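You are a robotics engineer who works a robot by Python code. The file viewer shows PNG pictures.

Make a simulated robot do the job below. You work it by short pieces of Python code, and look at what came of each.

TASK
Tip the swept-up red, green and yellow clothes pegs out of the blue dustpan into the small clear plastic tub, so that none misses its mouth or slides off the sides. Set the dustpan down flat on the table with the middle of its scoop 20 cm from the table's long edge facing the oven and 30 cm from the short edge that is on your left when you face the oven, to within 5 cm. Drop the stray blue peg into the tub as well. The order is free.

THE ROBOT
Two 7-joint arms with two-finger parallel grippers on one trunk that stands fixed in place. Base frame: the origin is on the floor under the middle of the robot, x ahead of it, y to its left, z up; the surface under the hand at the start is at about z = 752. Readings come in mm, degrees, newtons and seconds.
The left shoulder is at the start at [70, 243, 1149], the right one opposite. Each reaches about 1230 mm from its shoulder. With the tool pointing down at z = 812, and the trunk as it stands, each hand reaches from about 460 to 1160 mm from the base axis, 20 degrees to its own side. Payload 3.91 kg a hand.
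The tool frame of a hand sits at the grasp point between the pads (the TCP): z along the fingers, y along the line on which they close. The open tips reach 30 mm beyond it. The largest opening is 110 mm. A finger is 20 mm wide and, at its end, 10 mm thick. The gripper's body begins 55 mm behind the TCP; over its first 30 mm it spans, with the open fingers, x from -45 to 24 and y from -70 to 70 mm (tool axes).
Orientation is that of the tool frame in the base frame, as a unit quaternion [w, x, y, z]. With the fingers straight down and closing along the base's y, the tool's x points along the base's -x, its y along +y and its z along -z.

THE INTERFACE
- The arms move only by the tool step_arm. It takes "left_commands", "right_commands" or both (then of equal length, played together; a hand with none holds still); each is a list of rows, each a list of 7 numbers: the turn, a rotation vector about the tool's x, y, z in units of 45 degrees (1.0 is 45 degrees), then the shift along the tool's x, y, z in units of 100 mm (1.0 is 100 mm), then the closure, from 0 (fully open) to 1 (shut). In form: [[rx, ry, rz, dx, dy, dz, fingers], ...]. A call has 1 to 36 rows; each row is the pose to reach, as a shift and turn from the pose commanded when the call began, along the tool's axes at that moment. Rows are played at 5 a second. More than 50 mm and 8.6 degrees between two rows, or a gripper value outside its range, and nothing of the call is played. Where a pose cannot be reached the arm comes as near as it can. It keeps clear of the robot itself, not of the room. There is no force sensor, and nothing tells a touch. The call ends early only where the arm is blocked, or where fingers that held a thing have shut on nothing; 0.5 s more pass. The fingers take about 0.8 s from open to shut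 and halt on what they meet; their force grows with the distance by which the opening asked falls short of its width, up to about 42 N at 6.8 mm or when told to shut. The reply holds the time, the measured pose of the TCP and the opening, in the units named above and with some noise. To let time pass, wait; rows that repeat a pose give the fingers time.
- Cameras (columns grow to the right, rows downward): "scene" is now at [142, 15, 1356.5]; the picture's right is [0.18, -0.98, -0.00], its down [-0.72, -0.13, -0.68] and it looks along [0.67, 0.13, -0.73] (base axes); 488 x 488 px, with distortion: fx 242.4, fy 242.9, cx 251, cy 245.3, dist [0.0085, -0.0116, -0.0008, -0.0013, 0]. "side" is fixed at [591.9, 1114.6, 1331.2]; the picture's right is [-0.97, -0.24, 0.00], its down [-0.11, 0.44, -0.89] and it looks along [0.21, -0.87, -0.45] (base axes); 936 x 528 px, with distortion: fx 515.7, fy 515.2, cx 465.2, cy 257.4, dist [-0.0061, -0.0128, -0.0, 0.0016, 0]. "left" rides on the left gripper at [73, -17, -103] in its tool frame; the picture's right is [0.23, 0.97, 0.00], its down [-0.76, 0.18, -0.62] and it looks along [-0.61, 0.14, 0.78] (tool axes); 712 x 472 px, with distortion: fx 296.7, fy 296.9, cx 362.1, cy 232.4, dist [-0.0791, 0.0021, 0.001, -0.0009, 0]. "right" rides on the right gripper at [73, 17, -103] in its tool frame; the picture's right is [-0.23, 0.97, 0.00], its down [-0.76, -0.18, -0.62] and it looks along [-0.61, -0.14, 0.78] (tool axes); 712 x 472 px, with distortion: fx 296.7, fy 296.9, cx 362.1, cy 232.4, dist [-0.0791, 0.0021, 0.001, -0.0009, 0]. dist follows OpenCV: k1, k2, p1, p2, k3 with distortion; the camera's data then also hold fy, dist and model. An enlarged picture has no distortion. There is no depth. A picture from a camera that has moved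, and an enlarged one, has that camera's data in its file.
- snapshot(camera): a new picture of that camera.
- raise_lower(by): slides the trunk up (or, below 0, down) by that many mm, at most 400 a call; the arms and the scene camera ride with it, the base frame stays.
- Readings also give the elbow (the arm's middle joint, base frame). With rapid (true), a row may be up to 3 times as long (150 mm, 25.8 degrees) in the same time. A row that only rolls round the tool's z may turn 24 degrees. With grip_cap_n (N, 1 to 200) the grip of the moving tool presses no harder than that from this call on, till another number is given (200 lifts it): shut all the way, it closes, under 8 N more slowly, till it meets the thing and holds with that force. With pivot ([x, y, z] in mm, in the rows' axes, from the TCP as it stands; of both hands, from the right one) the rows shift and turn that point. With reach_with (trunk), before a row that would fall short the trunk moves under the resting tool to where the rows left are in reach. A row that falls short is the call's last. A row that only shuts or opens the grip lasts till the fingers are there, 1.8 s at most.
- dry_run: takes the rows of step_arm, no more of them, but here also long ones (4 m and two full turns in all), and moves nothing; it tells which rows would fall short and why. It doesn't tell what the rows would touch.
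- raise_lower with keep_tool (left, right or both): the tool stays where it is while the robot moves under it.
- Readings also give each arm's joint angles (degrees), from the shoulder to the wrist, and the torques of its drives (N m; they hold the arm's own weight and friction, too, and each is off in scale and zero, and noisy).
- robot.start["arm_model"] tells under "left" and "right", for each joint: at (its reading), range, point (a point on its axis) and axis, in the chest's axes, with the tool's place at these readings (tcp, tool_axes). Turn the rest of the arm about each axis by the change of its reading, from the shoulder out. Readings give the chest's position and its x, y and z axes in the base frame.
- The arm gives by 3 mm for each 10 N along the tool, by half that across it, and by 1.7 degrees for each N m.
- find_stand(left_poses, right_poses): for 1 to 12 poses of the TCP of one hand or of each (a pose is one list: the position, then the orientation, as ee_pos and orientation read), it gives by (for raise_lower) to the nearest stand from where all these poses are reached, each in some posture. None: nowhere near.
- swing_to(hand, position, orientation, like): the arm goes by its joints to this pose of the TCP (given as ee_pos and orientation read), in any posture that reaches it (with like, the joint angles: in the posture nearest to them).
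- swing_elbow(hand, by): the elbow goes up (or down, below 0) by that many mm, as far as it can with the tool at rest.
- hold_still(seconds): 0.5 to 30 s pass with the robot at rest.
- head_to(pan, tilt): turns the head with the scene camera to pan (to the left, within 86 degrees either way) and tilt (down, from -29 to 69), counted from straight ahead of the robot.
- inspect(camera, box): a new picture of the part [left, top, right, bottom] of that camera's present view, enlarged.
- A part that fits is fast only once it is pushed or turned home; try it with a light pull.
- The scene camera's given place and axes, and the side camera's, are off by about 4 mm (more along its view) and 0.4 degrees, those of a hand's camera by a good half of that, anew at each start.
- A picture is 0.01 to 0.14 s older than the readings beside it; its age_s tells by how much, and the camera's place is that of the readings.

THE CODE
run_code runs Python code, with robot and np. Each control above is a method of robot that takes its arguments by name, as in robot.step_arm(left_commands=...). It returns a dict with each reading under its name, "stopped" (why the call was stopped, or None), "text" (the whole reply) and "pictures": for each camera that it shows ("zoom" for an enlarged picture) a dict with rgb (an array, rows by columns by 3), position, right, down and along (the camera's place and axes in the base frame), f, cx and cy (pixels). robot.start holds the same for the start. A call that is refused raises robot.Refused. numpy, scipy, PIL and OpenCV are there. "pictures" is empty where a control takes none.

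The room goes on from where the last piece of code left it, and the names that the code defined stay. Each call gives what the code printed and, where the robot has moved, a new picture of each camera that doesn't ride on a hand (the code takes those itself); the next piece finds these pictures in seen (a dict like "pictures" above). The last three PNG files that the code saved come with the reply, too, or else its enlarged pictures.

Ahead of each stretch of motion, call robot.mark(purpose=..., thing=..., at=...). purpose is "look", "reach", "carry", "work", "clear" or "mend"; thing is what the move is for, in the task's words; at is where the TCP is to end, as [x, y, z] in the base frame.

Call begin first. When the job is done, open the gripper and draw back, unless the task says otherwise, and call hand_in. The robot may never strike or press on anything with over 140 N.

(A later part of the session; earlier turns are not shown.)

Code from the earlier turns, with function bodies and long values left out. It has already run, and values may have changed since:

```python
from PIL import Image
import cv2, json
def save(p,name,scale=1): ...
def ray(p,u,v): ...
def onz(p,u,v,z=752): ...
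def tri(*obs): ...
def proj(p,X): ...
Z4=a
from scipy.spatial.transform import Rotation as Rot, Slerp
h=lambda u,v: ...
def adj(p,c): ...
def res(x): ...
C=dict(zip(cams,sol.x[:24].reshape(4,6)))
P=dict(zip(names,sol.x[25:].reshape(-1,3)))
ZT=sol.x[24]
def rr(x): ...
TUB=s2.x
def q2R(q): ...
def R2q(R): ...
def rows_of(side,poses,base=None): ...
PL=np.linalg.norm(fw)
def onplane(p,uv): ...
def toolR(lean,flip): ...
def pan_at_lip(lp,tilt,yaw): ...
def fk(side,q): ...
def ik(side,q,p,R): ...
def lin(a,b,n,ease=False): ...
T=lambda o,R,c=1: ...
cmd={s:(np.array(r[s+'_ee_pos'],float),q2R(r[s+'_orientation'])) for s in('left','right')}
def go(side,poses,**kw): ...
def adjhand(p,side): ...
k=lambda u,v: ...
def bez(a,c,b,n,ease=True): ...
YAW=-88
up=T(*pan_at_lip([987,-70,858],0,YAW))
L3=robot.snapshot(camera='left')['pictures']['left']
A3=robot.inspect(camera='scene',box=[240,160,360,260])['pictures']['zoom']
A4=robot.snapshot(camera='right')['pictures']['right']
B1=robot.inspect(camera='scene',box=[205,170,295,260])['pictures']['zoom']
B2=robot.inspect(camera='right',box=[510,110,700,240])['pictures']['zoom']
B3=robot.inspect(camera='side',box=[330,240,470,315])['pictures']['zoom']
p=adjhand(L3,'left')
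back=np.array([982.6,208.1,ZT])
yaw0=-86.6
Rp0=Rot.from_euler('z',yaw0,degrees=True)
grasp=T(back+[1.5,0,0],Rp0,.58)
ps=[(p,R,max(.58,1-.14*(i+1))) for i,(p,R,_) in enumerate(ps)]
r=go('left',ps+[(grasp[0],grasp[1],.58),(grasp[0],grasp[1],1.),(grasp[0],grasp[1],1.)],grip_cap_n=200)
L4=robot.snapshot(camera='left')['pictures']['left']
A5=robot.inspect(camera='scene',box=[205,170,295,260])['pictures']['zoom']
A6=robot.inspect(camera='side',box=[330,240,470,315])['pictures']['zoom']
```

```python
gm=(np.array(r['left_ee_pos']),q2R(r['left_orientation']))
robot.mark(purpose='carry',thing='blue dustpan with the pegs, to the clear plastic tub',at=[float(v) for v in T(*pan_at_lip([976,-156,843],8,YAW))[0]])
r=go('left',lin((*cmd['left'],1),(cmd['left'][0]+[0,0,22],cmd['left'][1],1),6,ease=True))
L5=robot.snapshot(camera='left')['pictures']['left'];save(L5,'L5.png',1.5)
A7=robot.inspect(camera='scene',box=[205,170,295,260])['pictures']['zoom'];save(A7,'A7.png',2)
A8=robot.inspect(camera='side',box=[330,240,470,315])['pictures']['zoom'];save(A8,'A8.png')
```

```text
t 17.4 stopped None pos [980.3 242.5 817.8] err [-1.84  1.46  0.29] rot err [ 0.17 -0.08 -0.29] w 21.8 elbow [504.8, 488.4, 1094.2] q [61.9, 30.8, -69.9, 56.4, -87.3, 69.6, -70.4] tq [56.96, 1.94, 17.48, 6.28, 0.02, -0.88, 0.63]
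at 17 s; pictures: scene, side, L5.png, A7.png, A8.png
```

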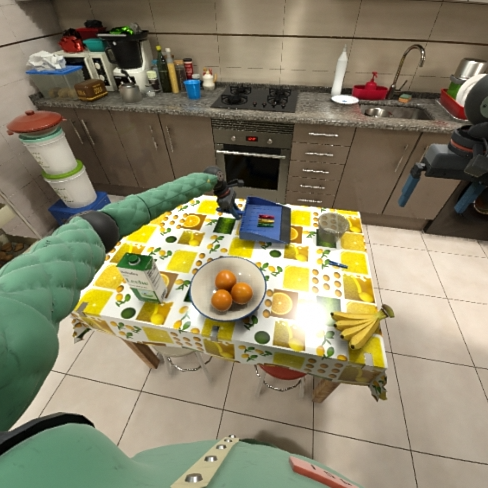

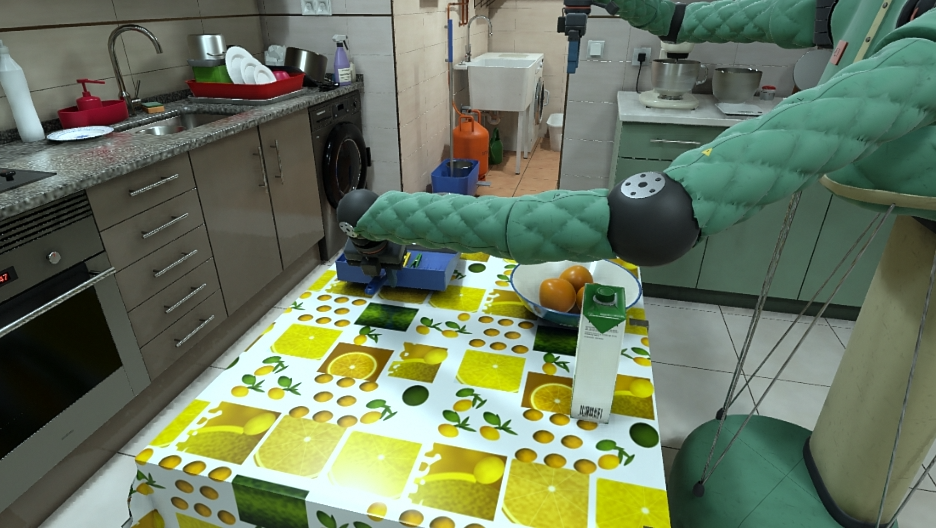

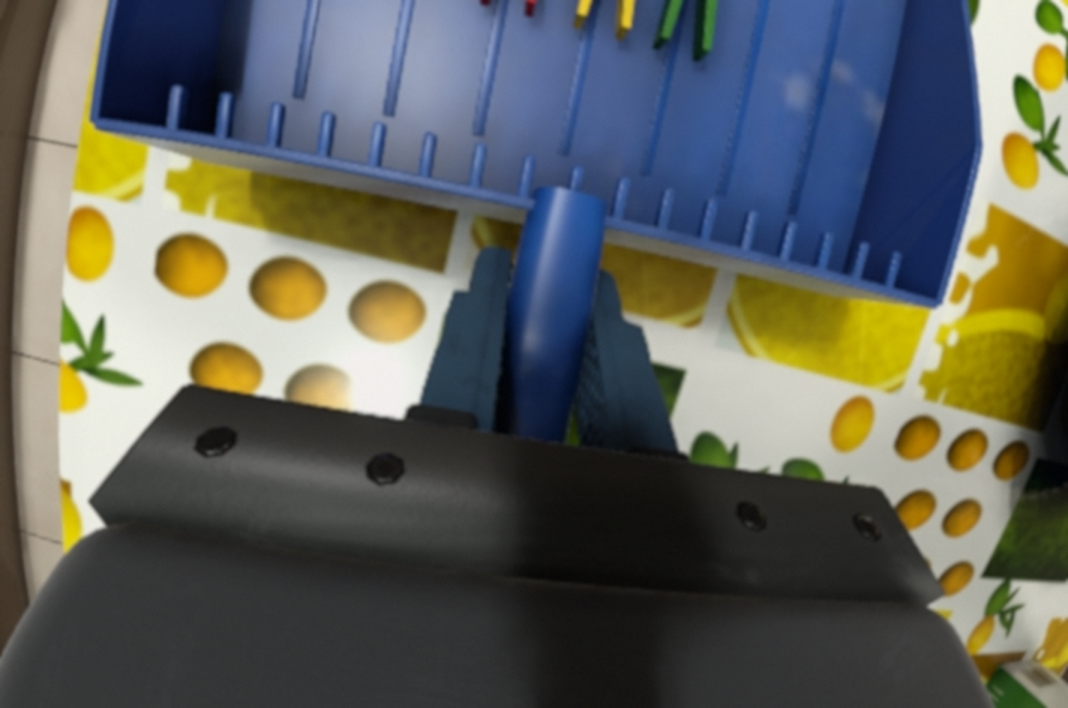

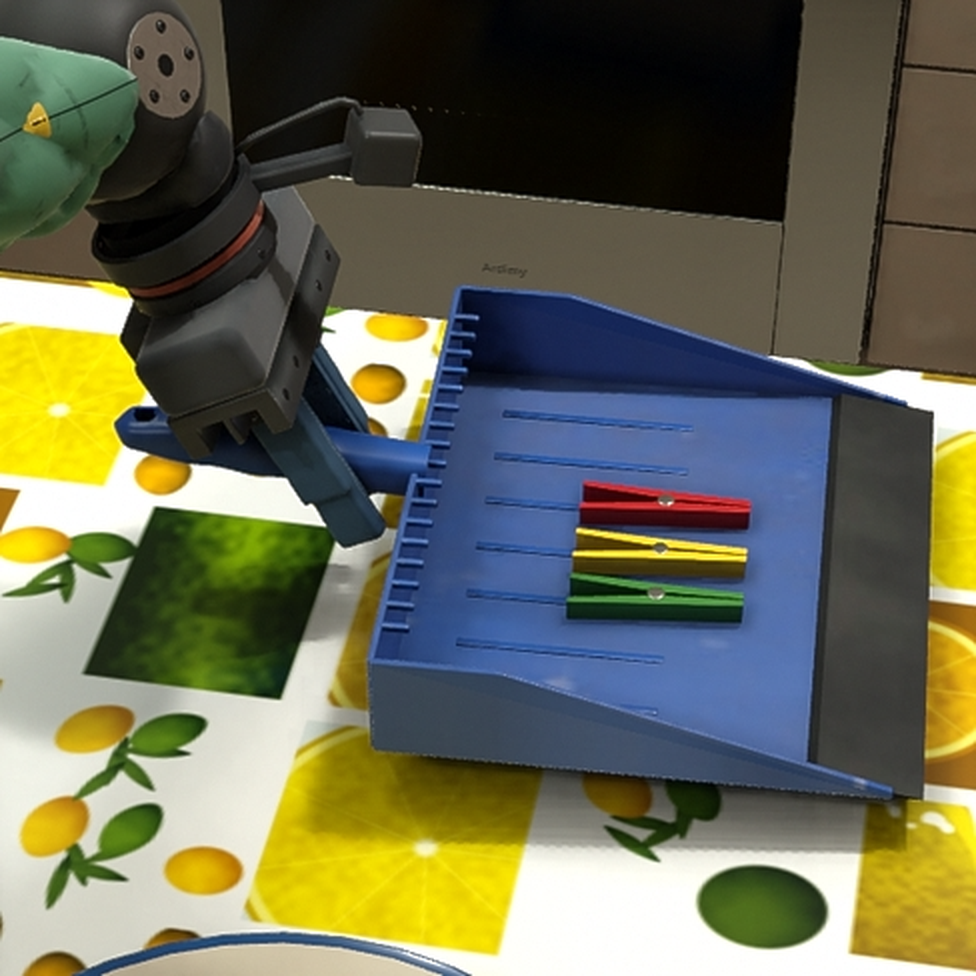

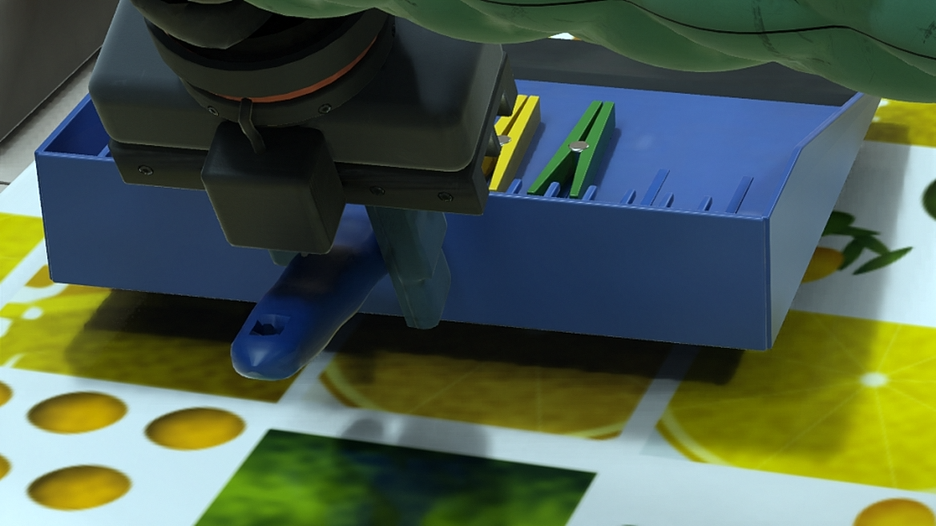

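```python
g=Rp0.inv().apply(gm[0]-back);Rg=Rp0.inv()*gm[1]
def pan_from_tool(p,R):
    Rp=R*Rg.inv();o=np.array(p)-Rp.apply(g);return o,Rp
YAW=-88.;Ry=Rot.from_euler('z',YAW,degrees=True)
LIP=np.array([977.,-182.3,846])+Ry.apply([-27,1.7,0])+[1.5,0,0]
o,Rp=pan_from_tool(*cmd['left']);l0=o+Rp.apply([PL,0,0])
lp=bez((l0,Rp,1),[[l0[0],l0[1],860],[985,-70,872]],(LIP,pan_at_lip(LIP,6,YAW)[1],1),16)
print(np.array([x[0] for x in lp]).round())
ps=[T(p-R.apply([PL,0,0]),R) for p,R,_ in lp]
r=go('left',ps)
def overlay(p,pts,name,scale=2):
    im=np.array(Image.fromarray(p['rgb']).resize((int(p['rgb'].shape[1]*scale),int(p['rgb'].shape[0]*scale)),Image.LANCZOS))
    for u,v in proj(p,pts):cv2.circle(im,(int(round((u+.5)*scale-.5)),int(round((v+.5)*scale-.5))),2,(255,0,255),-1)
    Image.fromarray(im).save(name)
def look(r,box=[265,165,365,265]):
    o,Rp=pan_from_tool(r['left_ee_pos'],q2R(r['left_orientation']))
    print('lip',o+Rp.apply([PL,0,0]),Rp.as_euler('ZYX',degrees=True))
    pts=np.vstack([o+Rp.apply([[0,-122,0],[0,122,48],[0,-122,48],[PL,121,0],[PL,-121,0],[PL,0,0]]),[[TUB[0]+TUB[3]*np.cos(a),TUB[1]+TUB[3]*np.sin(a),TUB[2]] for a in np.linspace(0,6.28,17)]])
    a=adj(robot.inspect(camera='scene',box=box)['pictures']['zoom'],C['s']);overlay(a,pts,'a.png')
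    b=adjhand(robot.inspect(camera='right',box=[390,150,620,300])['pictures']['zoom'],'right');overlay(b,pts,'b.png',1.5)
    c=robot.snapshot(camera='left')['pictures']['left'];save(c,'c.png',1.5)
    return a,b,c
a,b,c=look(r)
```

```text
[[ 999.   -6.  778.]
 [ 999.   -6.  786.]
 [ 998.   -7.  797.]
 [ 998.  -10.  810.]
 [ 997.  -15.  823.]
 [ 995.  -24.  835.]
 [ 993.  -35.  845.]
 [ 991.  -48.  852.]
 [ 989.  -65.  857.]
 [ 986.  -82.  858.]
 [ 984. -100.  858.]
 [ 982. -117.  855.]
 [ 981. -132.  852.]
 [ 980. -144.  849.]
 [ 979. -152.  847.]
 [ 979. -155.  846.]]
t 21.0 stopped None pos [967.5  87.5 913.2] err [-3.01  1.51 -0.6 ] rot err [ 0.06 -0.22 -0.09] w 21.8 elbow [539.8, 440.1, 1134.5] q [68.6, 25.3, -74.4, 66.2, -93.9, 73.8, -52.5] tq [60.25, -2.56, 19.85, 5.32, -0.3, -1.19, 0.6]
lip [ 976.14 -153.69  845.19] [-88.06   6.05   0.22]
at 21 s; pictures: scene, side, a.png, b.png, c.png
```

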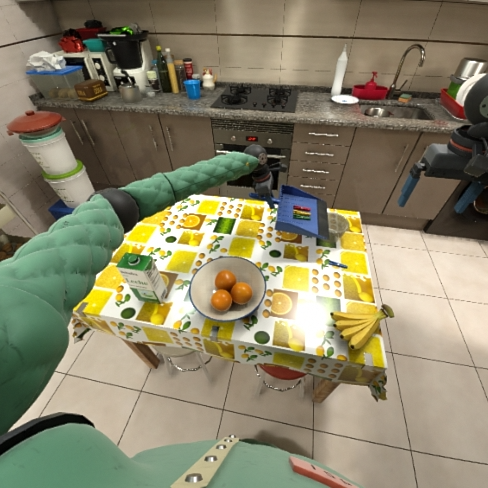

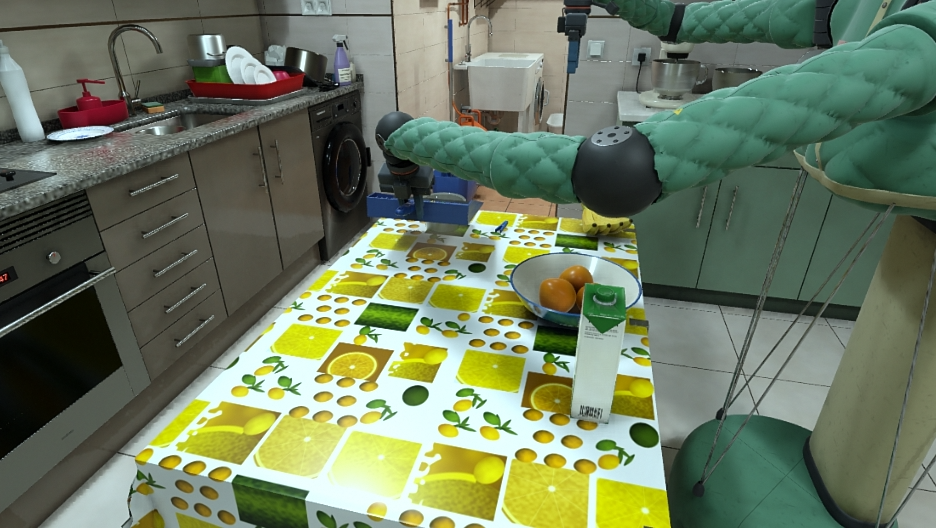

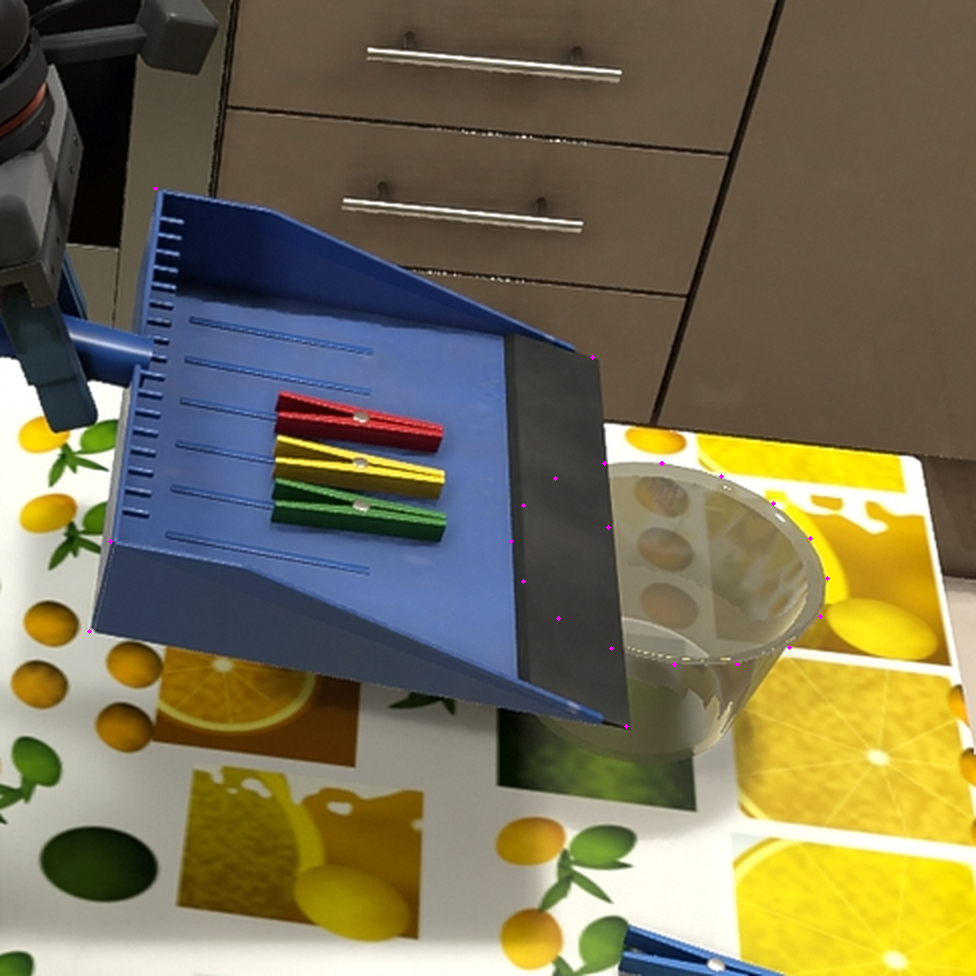

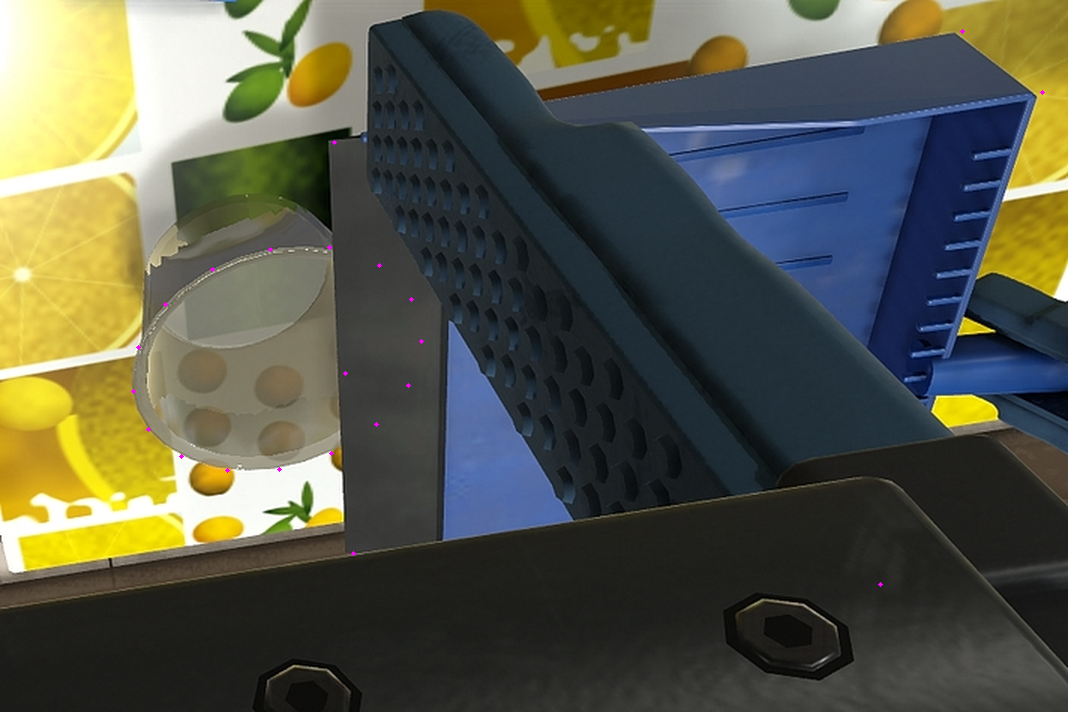

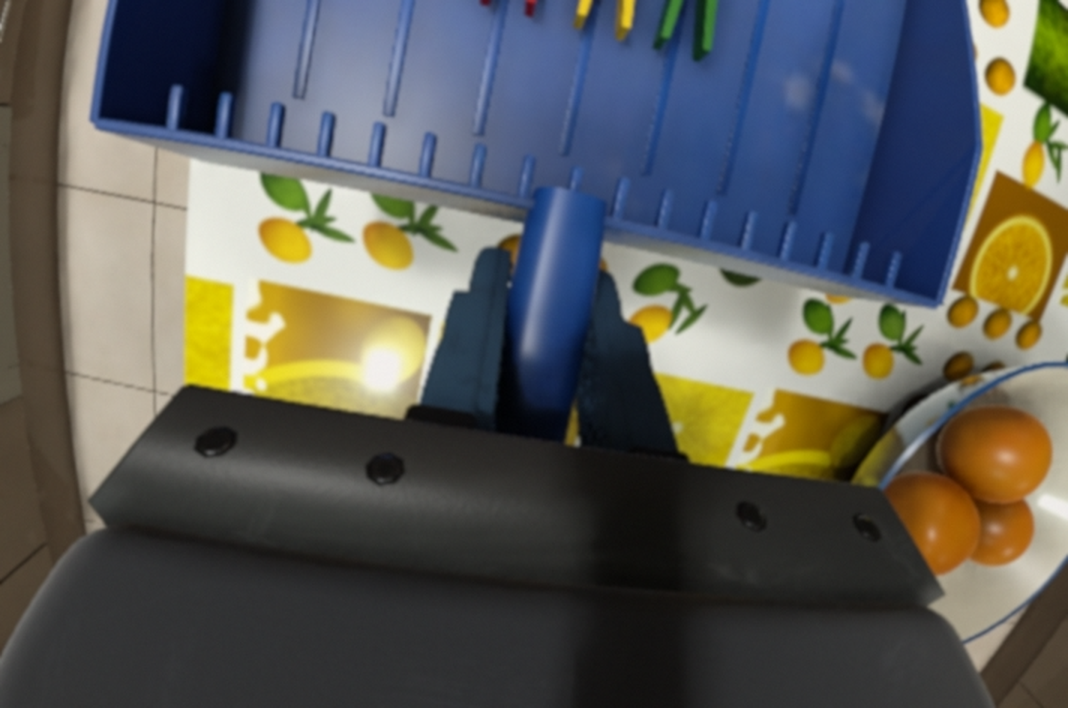

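```python
LIP2=LIP+[2,0,-7.5]
tl=[7,10,13,15.5,17]+list(np.linspace(18,33,18))
ps=[T(*pan_at_lip(LIP+(LIP2-LIP)*min(1,(i+1)/5),t,YAW)) for i,t in enumerate(tl)]
robot.mark(purpose='work',thing='tip the red, green and yellow pegs out of the dustpan into the tub',at=[float(v) for v in ps[-1][0]])
r=go('left',ps)
a,b,c=look(r)
```

```text
t 26.0 stopped None pos [ 972.8   29.5 1006.9] err [-1.7   0.56 -1.6 ] rot err [-0.17 -0.17 -0.05] w 21.8 elbow [594.6, 354.6, 1227.7] q [81.0, 15.8, -85.1, 63.3, -103.0, 92.3, -41.0] tq [62.36, -5.15, 19.36, 2.36, -0.82, -0.71, 0.63]
lip [ 979.9  -155.2   837.46] [-87.94  32.82   0.2 ]
at 26 s; pictures: scene, side, a.png, b.png, c.png
```

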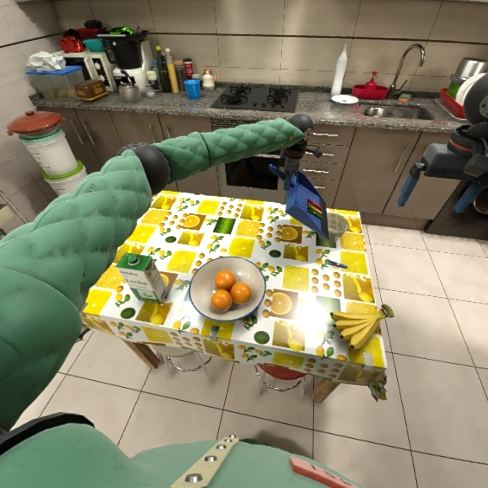

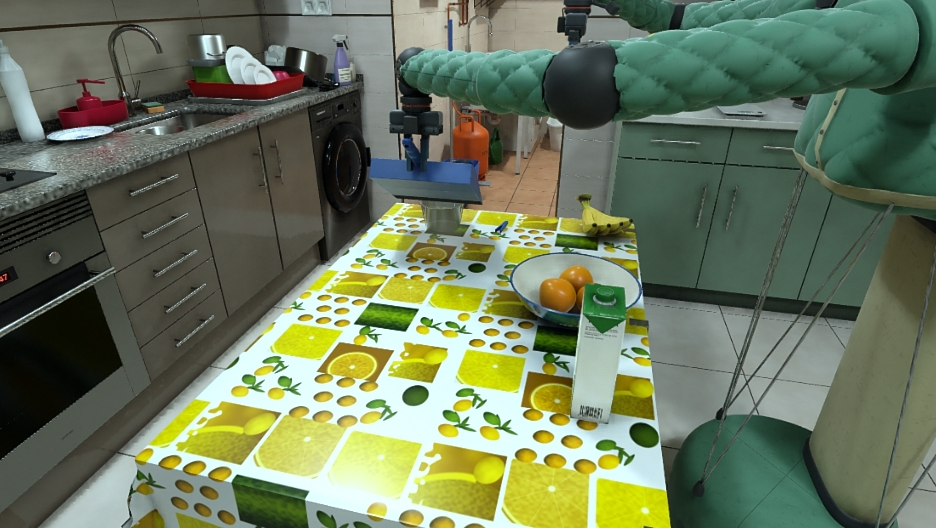

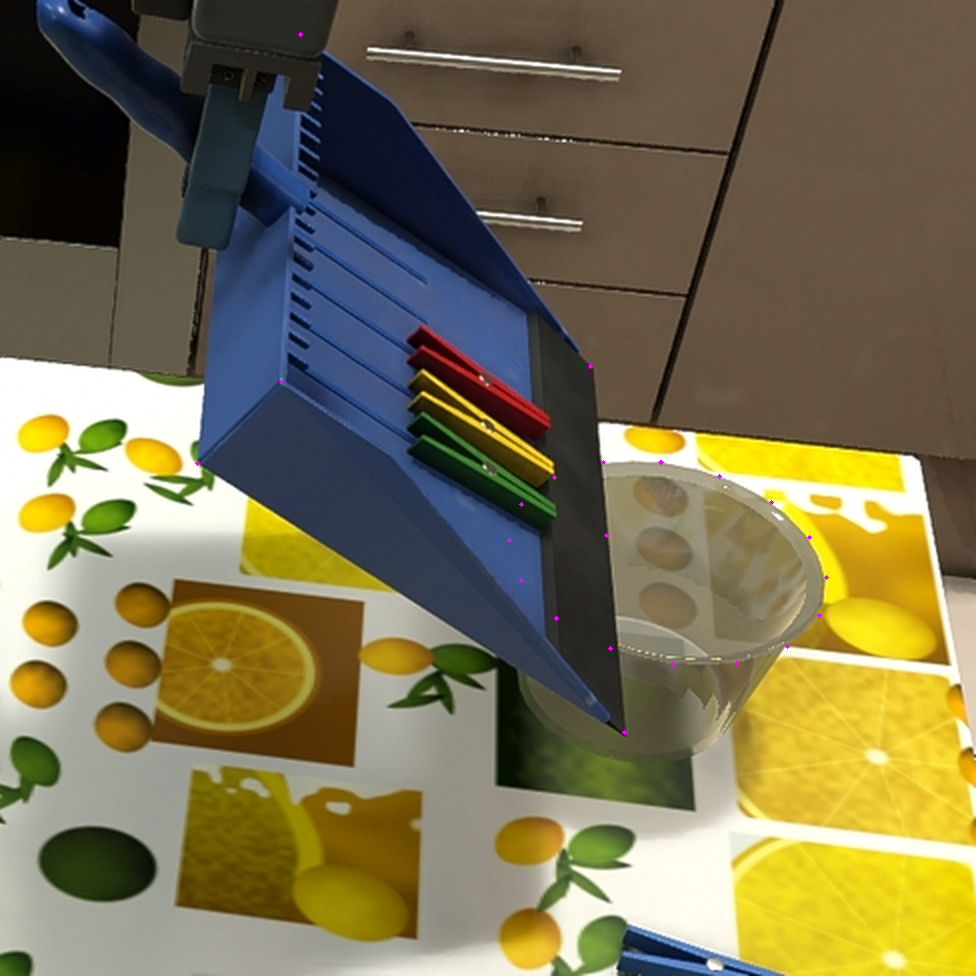

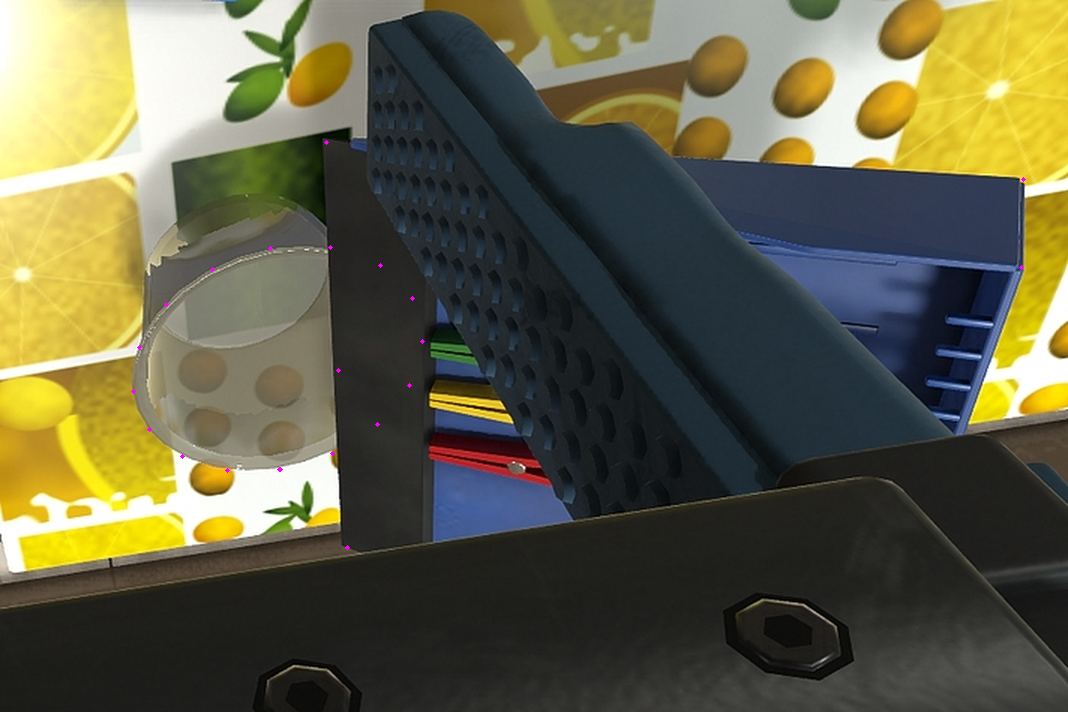

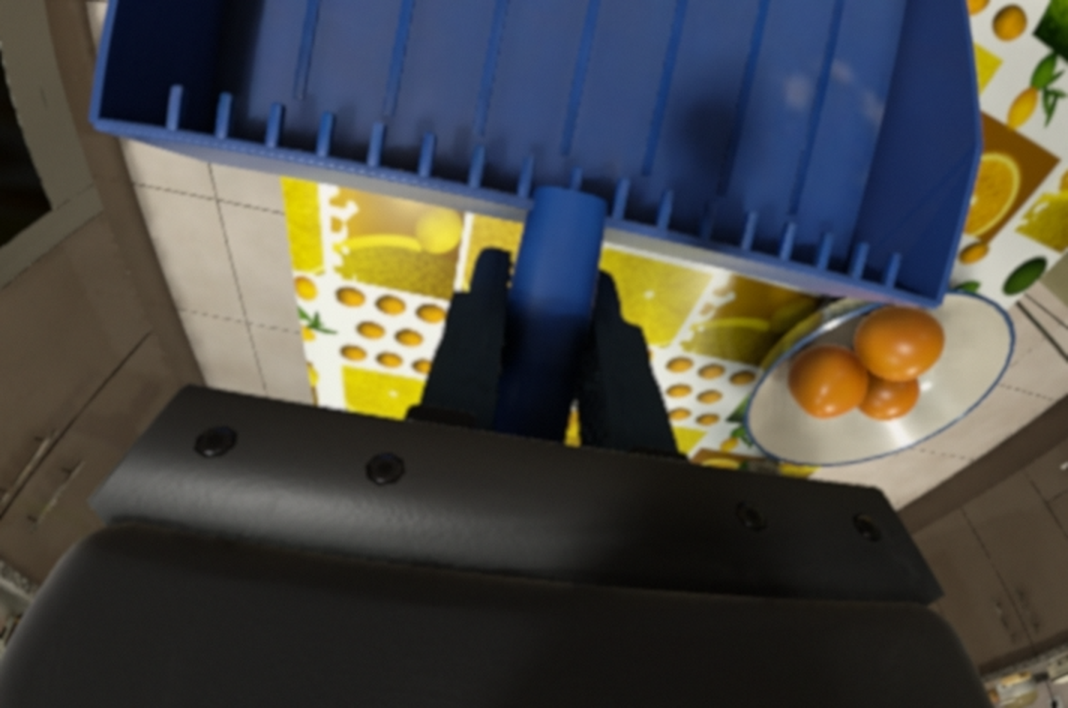

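```python
def inpan(p,uv,r,z=14):
    o,Rp=pan_from_tool(r['left_ee_pos'],q2R(r['left_orientation']));c0,d=ray(p,*uv)
    c0=Rp.inv().apply(c0-o);d=Rp.inv().apply(d);return c0+d*(z-c0[2])/d[2]
pp=np.array([inpan(a,h(*uv),r) for uv in[(486,380),(488,425),(489,468)]]);print(pp)
assert abs(pp[:,1]).max()<38
ps=[T(*pan_at_lip(LIP2,t,YAW)) for t in np.linspace(34,53,18)]
robot.mark(purpose='work',thing='tip the red, green and yellow pegs out of the dustpan into the tub',at=[float(v) for v in ps[-1][0]])
r=go('left',ps)
a,b,c=look(r)
```

```text
[[134.26  27.35  14.  ]
 [134.33  -3.51  14.  ]
 [133.88 -32.24  14.  ]]
t 30.0 stopped None pos [ 975.6  -40.6 1060. ] err [-1.32 -0.32 -1.29] rot err [0.08 0.18 0.  ] w 21.8 elbow [612.2, 233.2, 1281.3] q [87.1, 2.9, -93.0, 51.9, -107.1, 105.6, -40.8] tq [63.81, -6.08, 16.24, -0.65, -1.16, -0.28, 0.69]
lip [ 979.25 -155.27  837.04] [-88.23  53.08  -0.29]
at 30 s; pictures: scene, side, a.png, b.png, c.png
```

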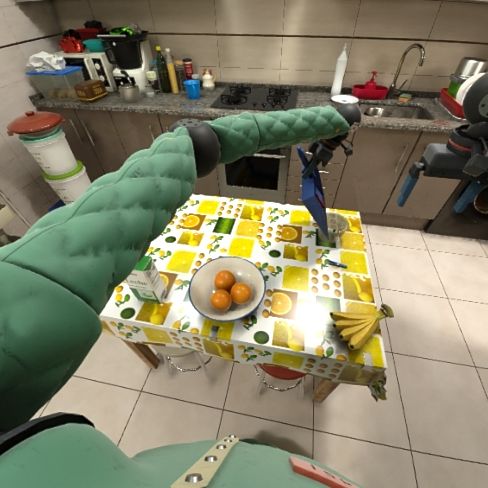

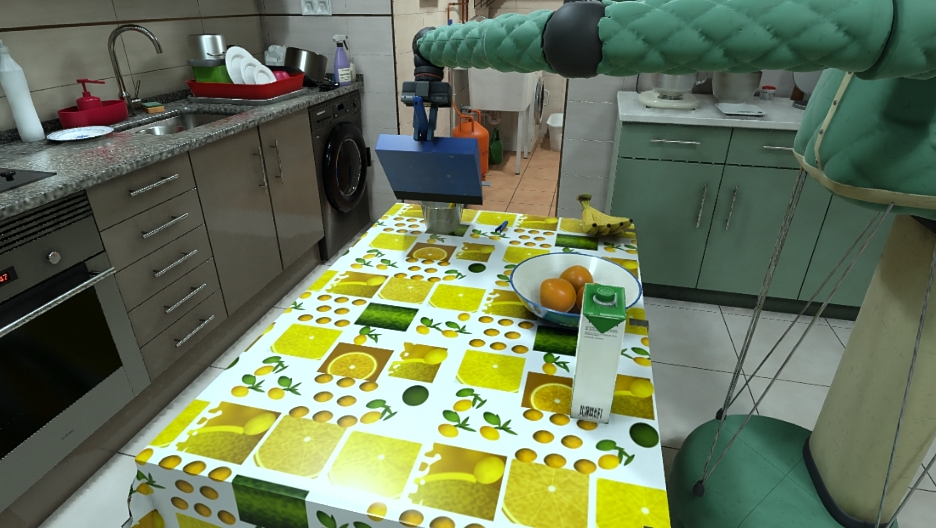

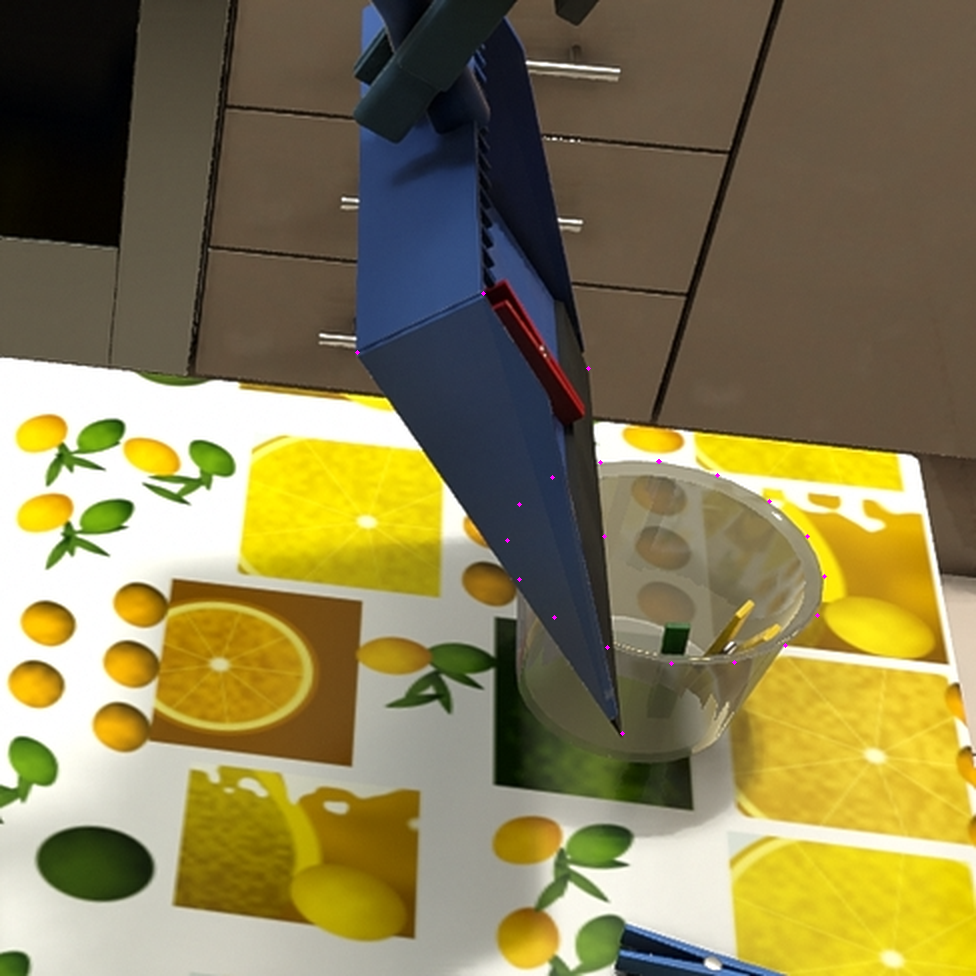

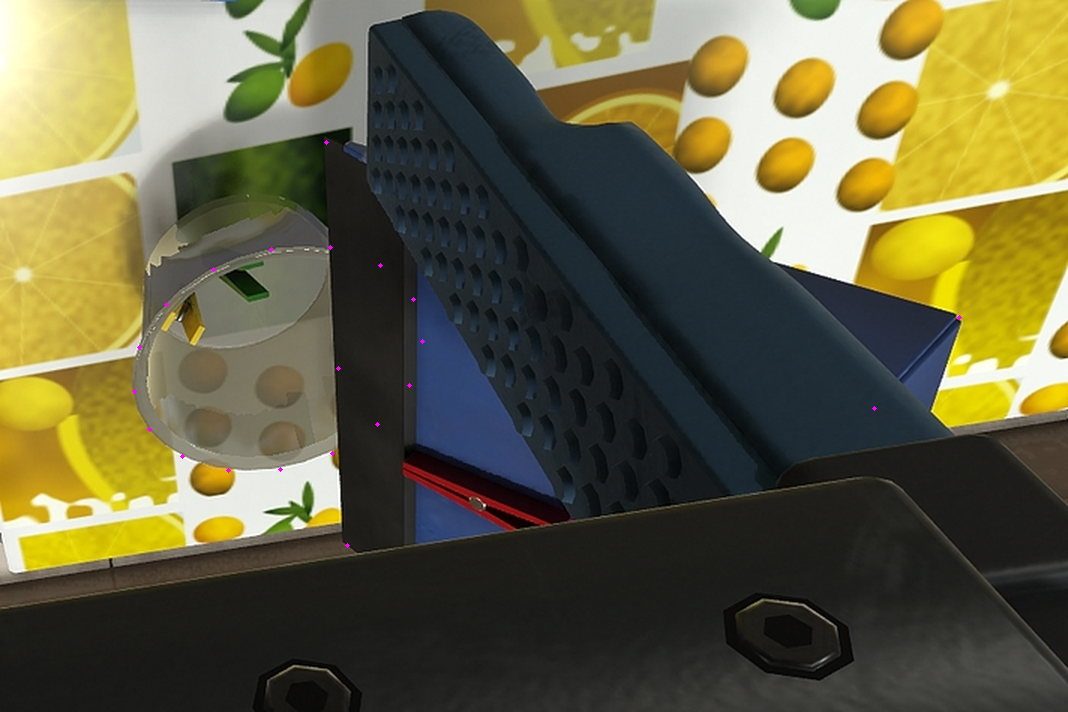

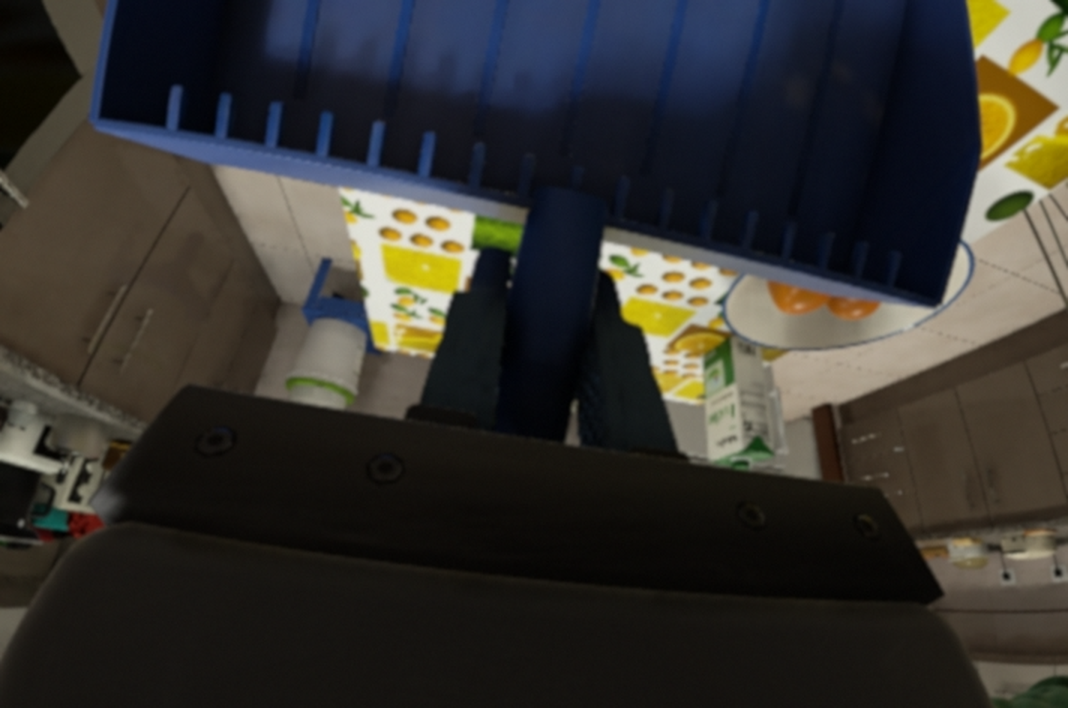

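```python
print('spring',inpan(b,k(477,505),r),inpan(a,h(543,350),r),'tip',inpan(b,k(405,468),r))
X,e=tri((a,*h(543,350)),(b,*k(477,505)));o,Rp=pan_from_tool(r['left_ee_pos'],q2R(r['left_orientation']));print(X,e,Rp.inv().apply(X-o))
LIP3=LIP2+Ry.apply([0,-32,0])
ps=[T(*pan_at_lip(LIP3,t,YAW)) for t in (54,58,62,66,70,74,78,82,86)]
print(robot.dry_run(left_commands=rows_of('left',ps))['text'])
z=robot.inspect(camera='side',box=[400,180,520,248])['pictures']['zoom']
```

```text
spring [134.79  28.48  14.  ] [130.19  23.92  14.  ] tip [169.96  27.04  14.  ]
[1009.78 -115.74  907.54] [0.5, 0.5] [135.96  31.67  11.67]
left hand would fall short: row 8, 9 (row 8: joint 2, 6 at its end (1 is at the shoulder); short by 14.0 mm and 3.0 degrees; no clear posture reaches the last pose from here; with reach_with the robot looks for a place from which the rows are in reach)
at 30 s; pictures: scene, side, 061_zoom.png
```

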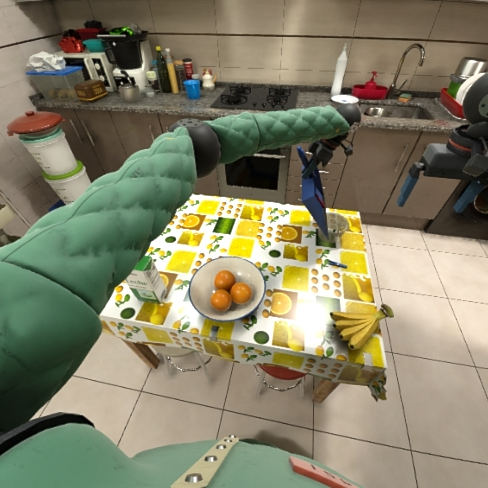

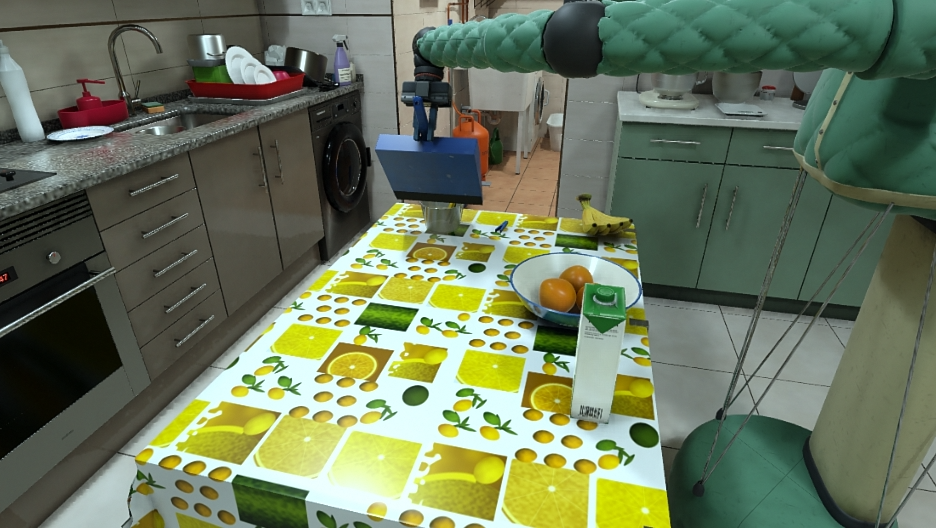

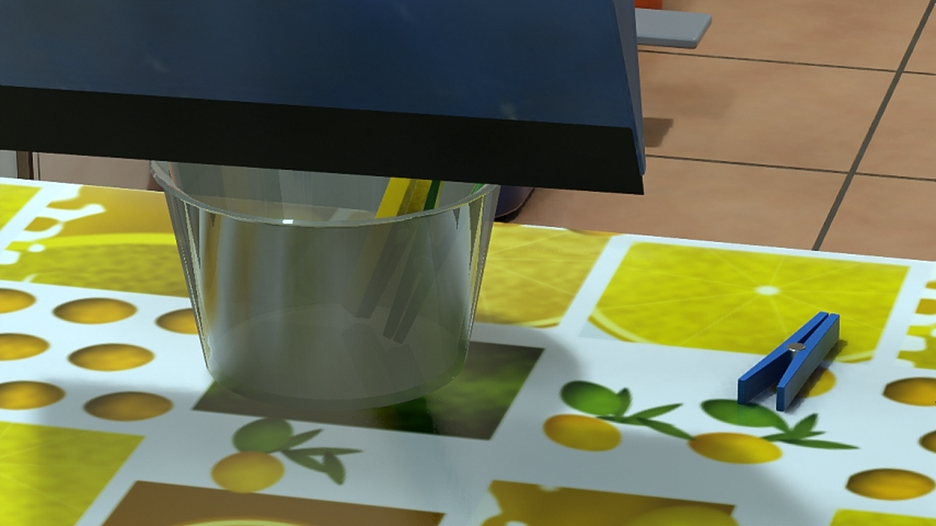

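```python
LIP3=LIP2+Ry.apply([0,-24,0])
ps=[]
for i,t in enumerate([53.2,53.5,54,54.6]+list(np.linspace(55.5,66,11))):
    s=min(1,(i+1)/5);s=s*s*(3-2*s)
    ps.append(T(*pan_at_lip(LIP2+(LIP3-LIP2)*s,t,YAW)))
robot.mark(purpose='work',thing='tip the red peg out of the dustpan into the tub',at=[float(v) for v in ps[-1][0]])
r=go('left',ps)
a,b,c=look(r)
z=robot.inspect(camera='side',box=[400,180,520,248])['pictures']['zoom'];save(z,'c.png')
```

```text
t 33.4 stopped None pos [ 952.4  -94.6 1080.6] err [-2.39 -0.45 -0.86] rot err [ 0.15 -0.08 -0.21] w 21.8 elbow [604.4, 150.7, 1314.9] q [91.9, -5.9, -105.0, 46.3, -102.2, 111.1, -39.6] tq [63.15, -5.33, 14.48, -3.91, -1.55, 0.17, 0.52]
lip [ 955.01 -155.93  837.48] [-88.01  66.14   0.21]
at 33 s; pictures: scene, side, a.png, b.png, c.png
```

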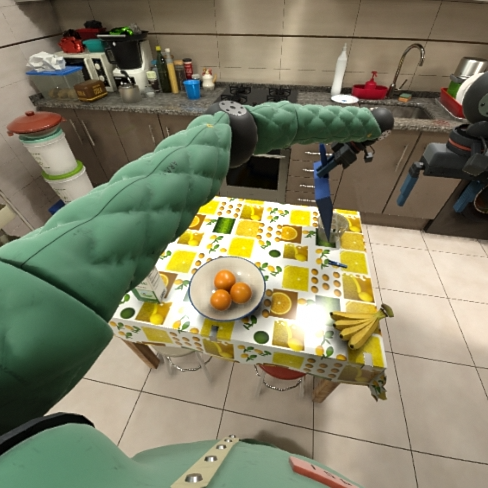

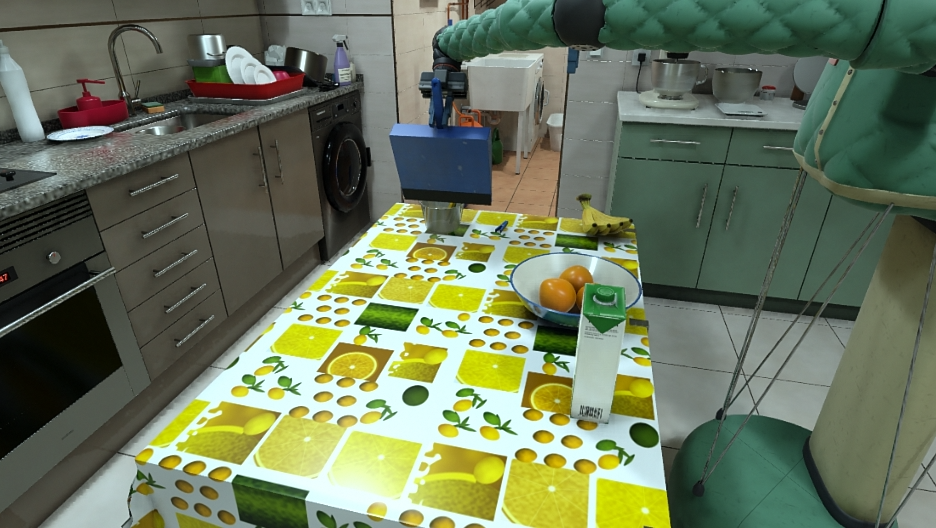

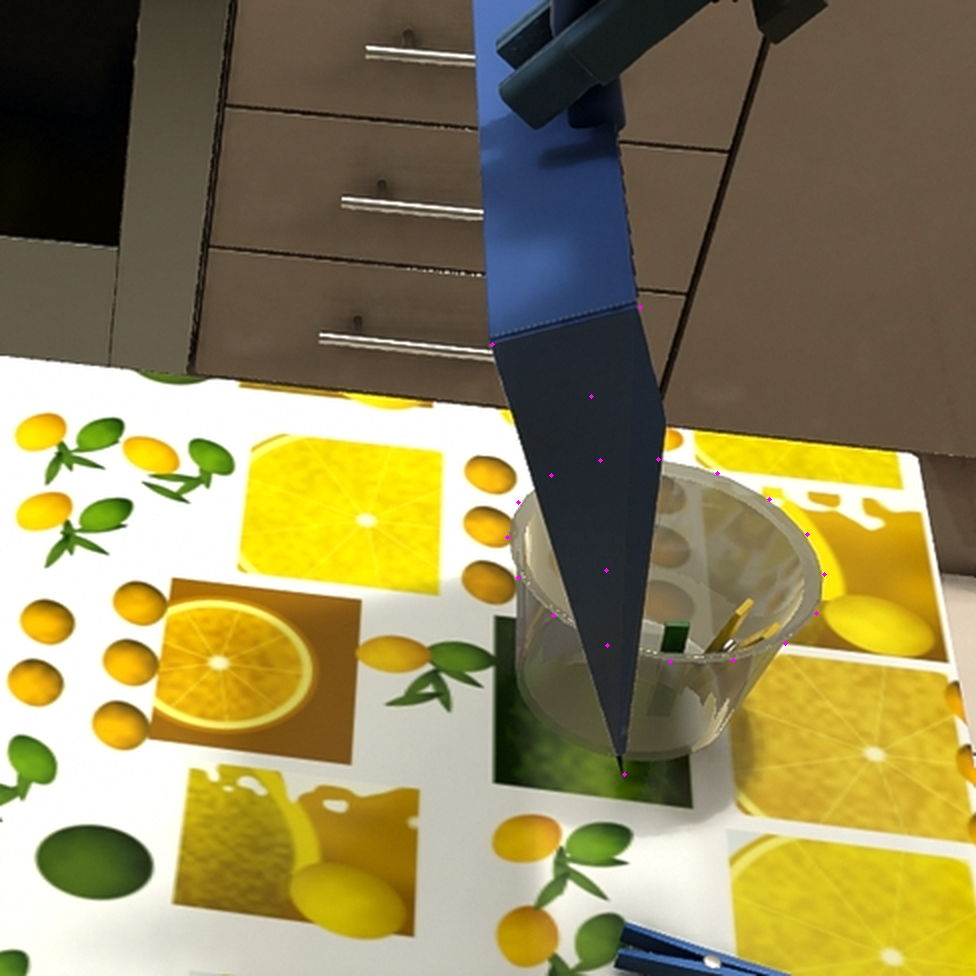

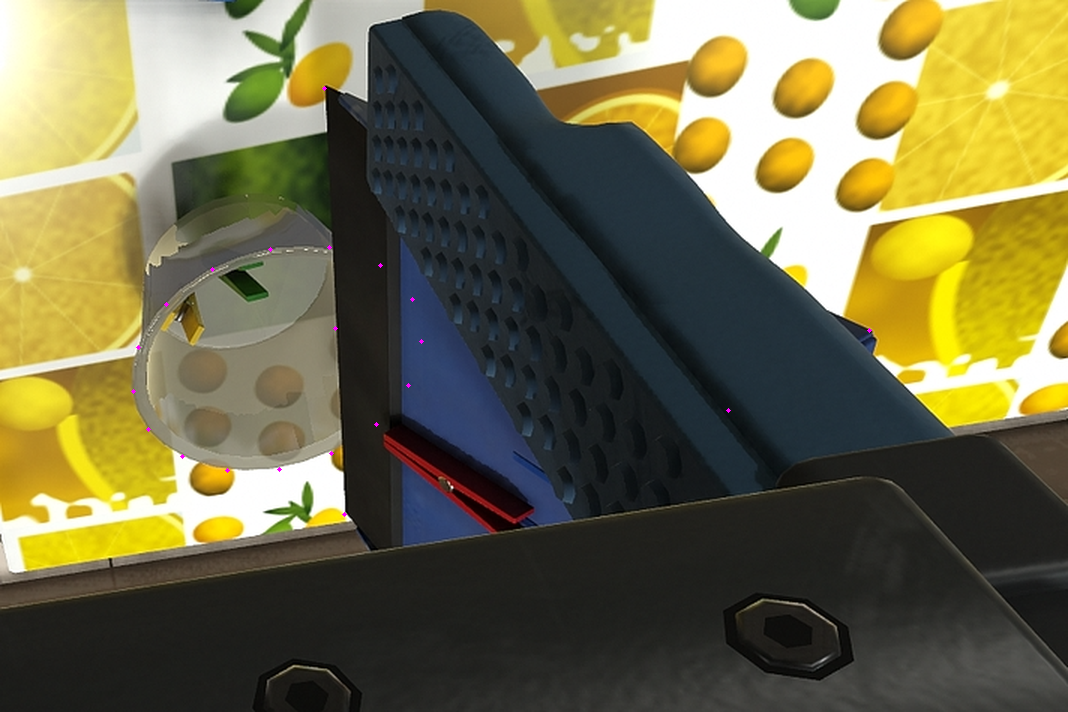

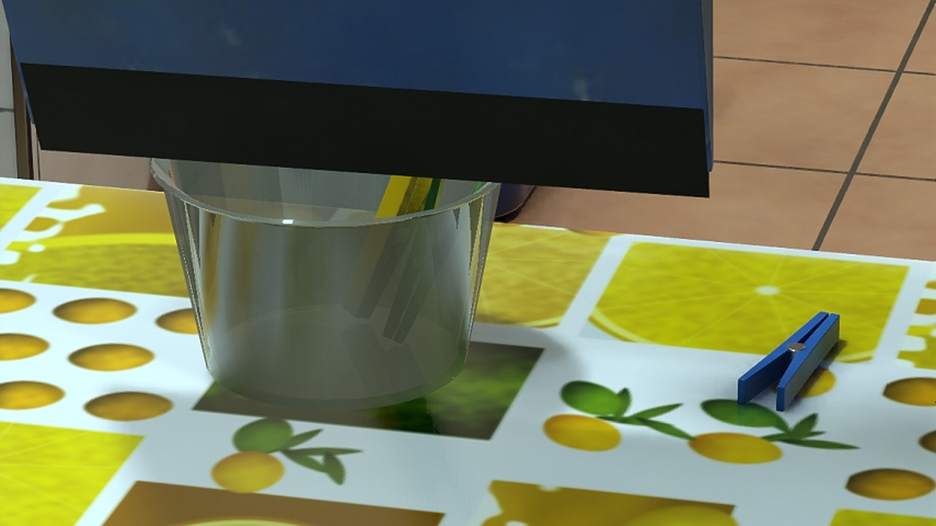

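```python
print('spring',inpan(b,k(446,486),r),'tip',inpan(b,k(386,441),r))
TC=np.array([977.+2.3,-182.0,838.5])
def pour(t,yaw,d,lat=29):
    Ry=Rot.from_euler('z',yaw,degrees=True);return T(*pan_at_lip(TC+Ry.apply([-d,-lat,0]),t,yaw))
print(Ry.inv().apply(LIP3-TC))
for yw in(-88,-94,-100):
    ps=[pour(68,(yw-88)/2,40)]+[pour(t,yw,47) for t in (72,76,80,83,86,89,92)]
    print(yw,robot.dry_run(left_commands=rows_of('left',ps))['text'])
z=robot.inspect(camera='right',box=[460,225,530,275])['pictures']['zoom']
```

```text
spring [131.57  27.59  14.  ] tip [166.91  27.21  14.  ]
[-26.66 -21.11   0.  ]
-88 left hand would fall short: row 5, 6, 7, 8 (row 5: joint 2, 6 at its end (1 is at the shoulder); short by 5.0 mm and 1.0 degrees; no clear posture reaches the last pose from here; with reach_with the robot looks for a place from which the rows are in reach)
-94 left hand would fall short: row 6, 7, 8 (row 6: joint 2, 6 at its end (1 is at the shoulder); short by 4.0 mm and 1.0 degrees; no clear posture reaches the last pose from here; it does with the tool turned by [-1.0, -13.0, -27.0] degrees about the base axes; with reach_with the robot looks for a place from which the rows are in reach)
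-100 left hand would fall short: row 8 (row 8: joint 2, 6 at its end (1 is at the shoulder); short by 13.0 mm and 3.0 degrees; no clear posture reaches the last pose from here; it does with the tool turned by [-2.0, -12.0, -27.0] degrees about the base axes; with reach_with the robot looks for a place from which the rows are in reach)
at 33 s; pictures: scene, side, 072_zoom.png
```

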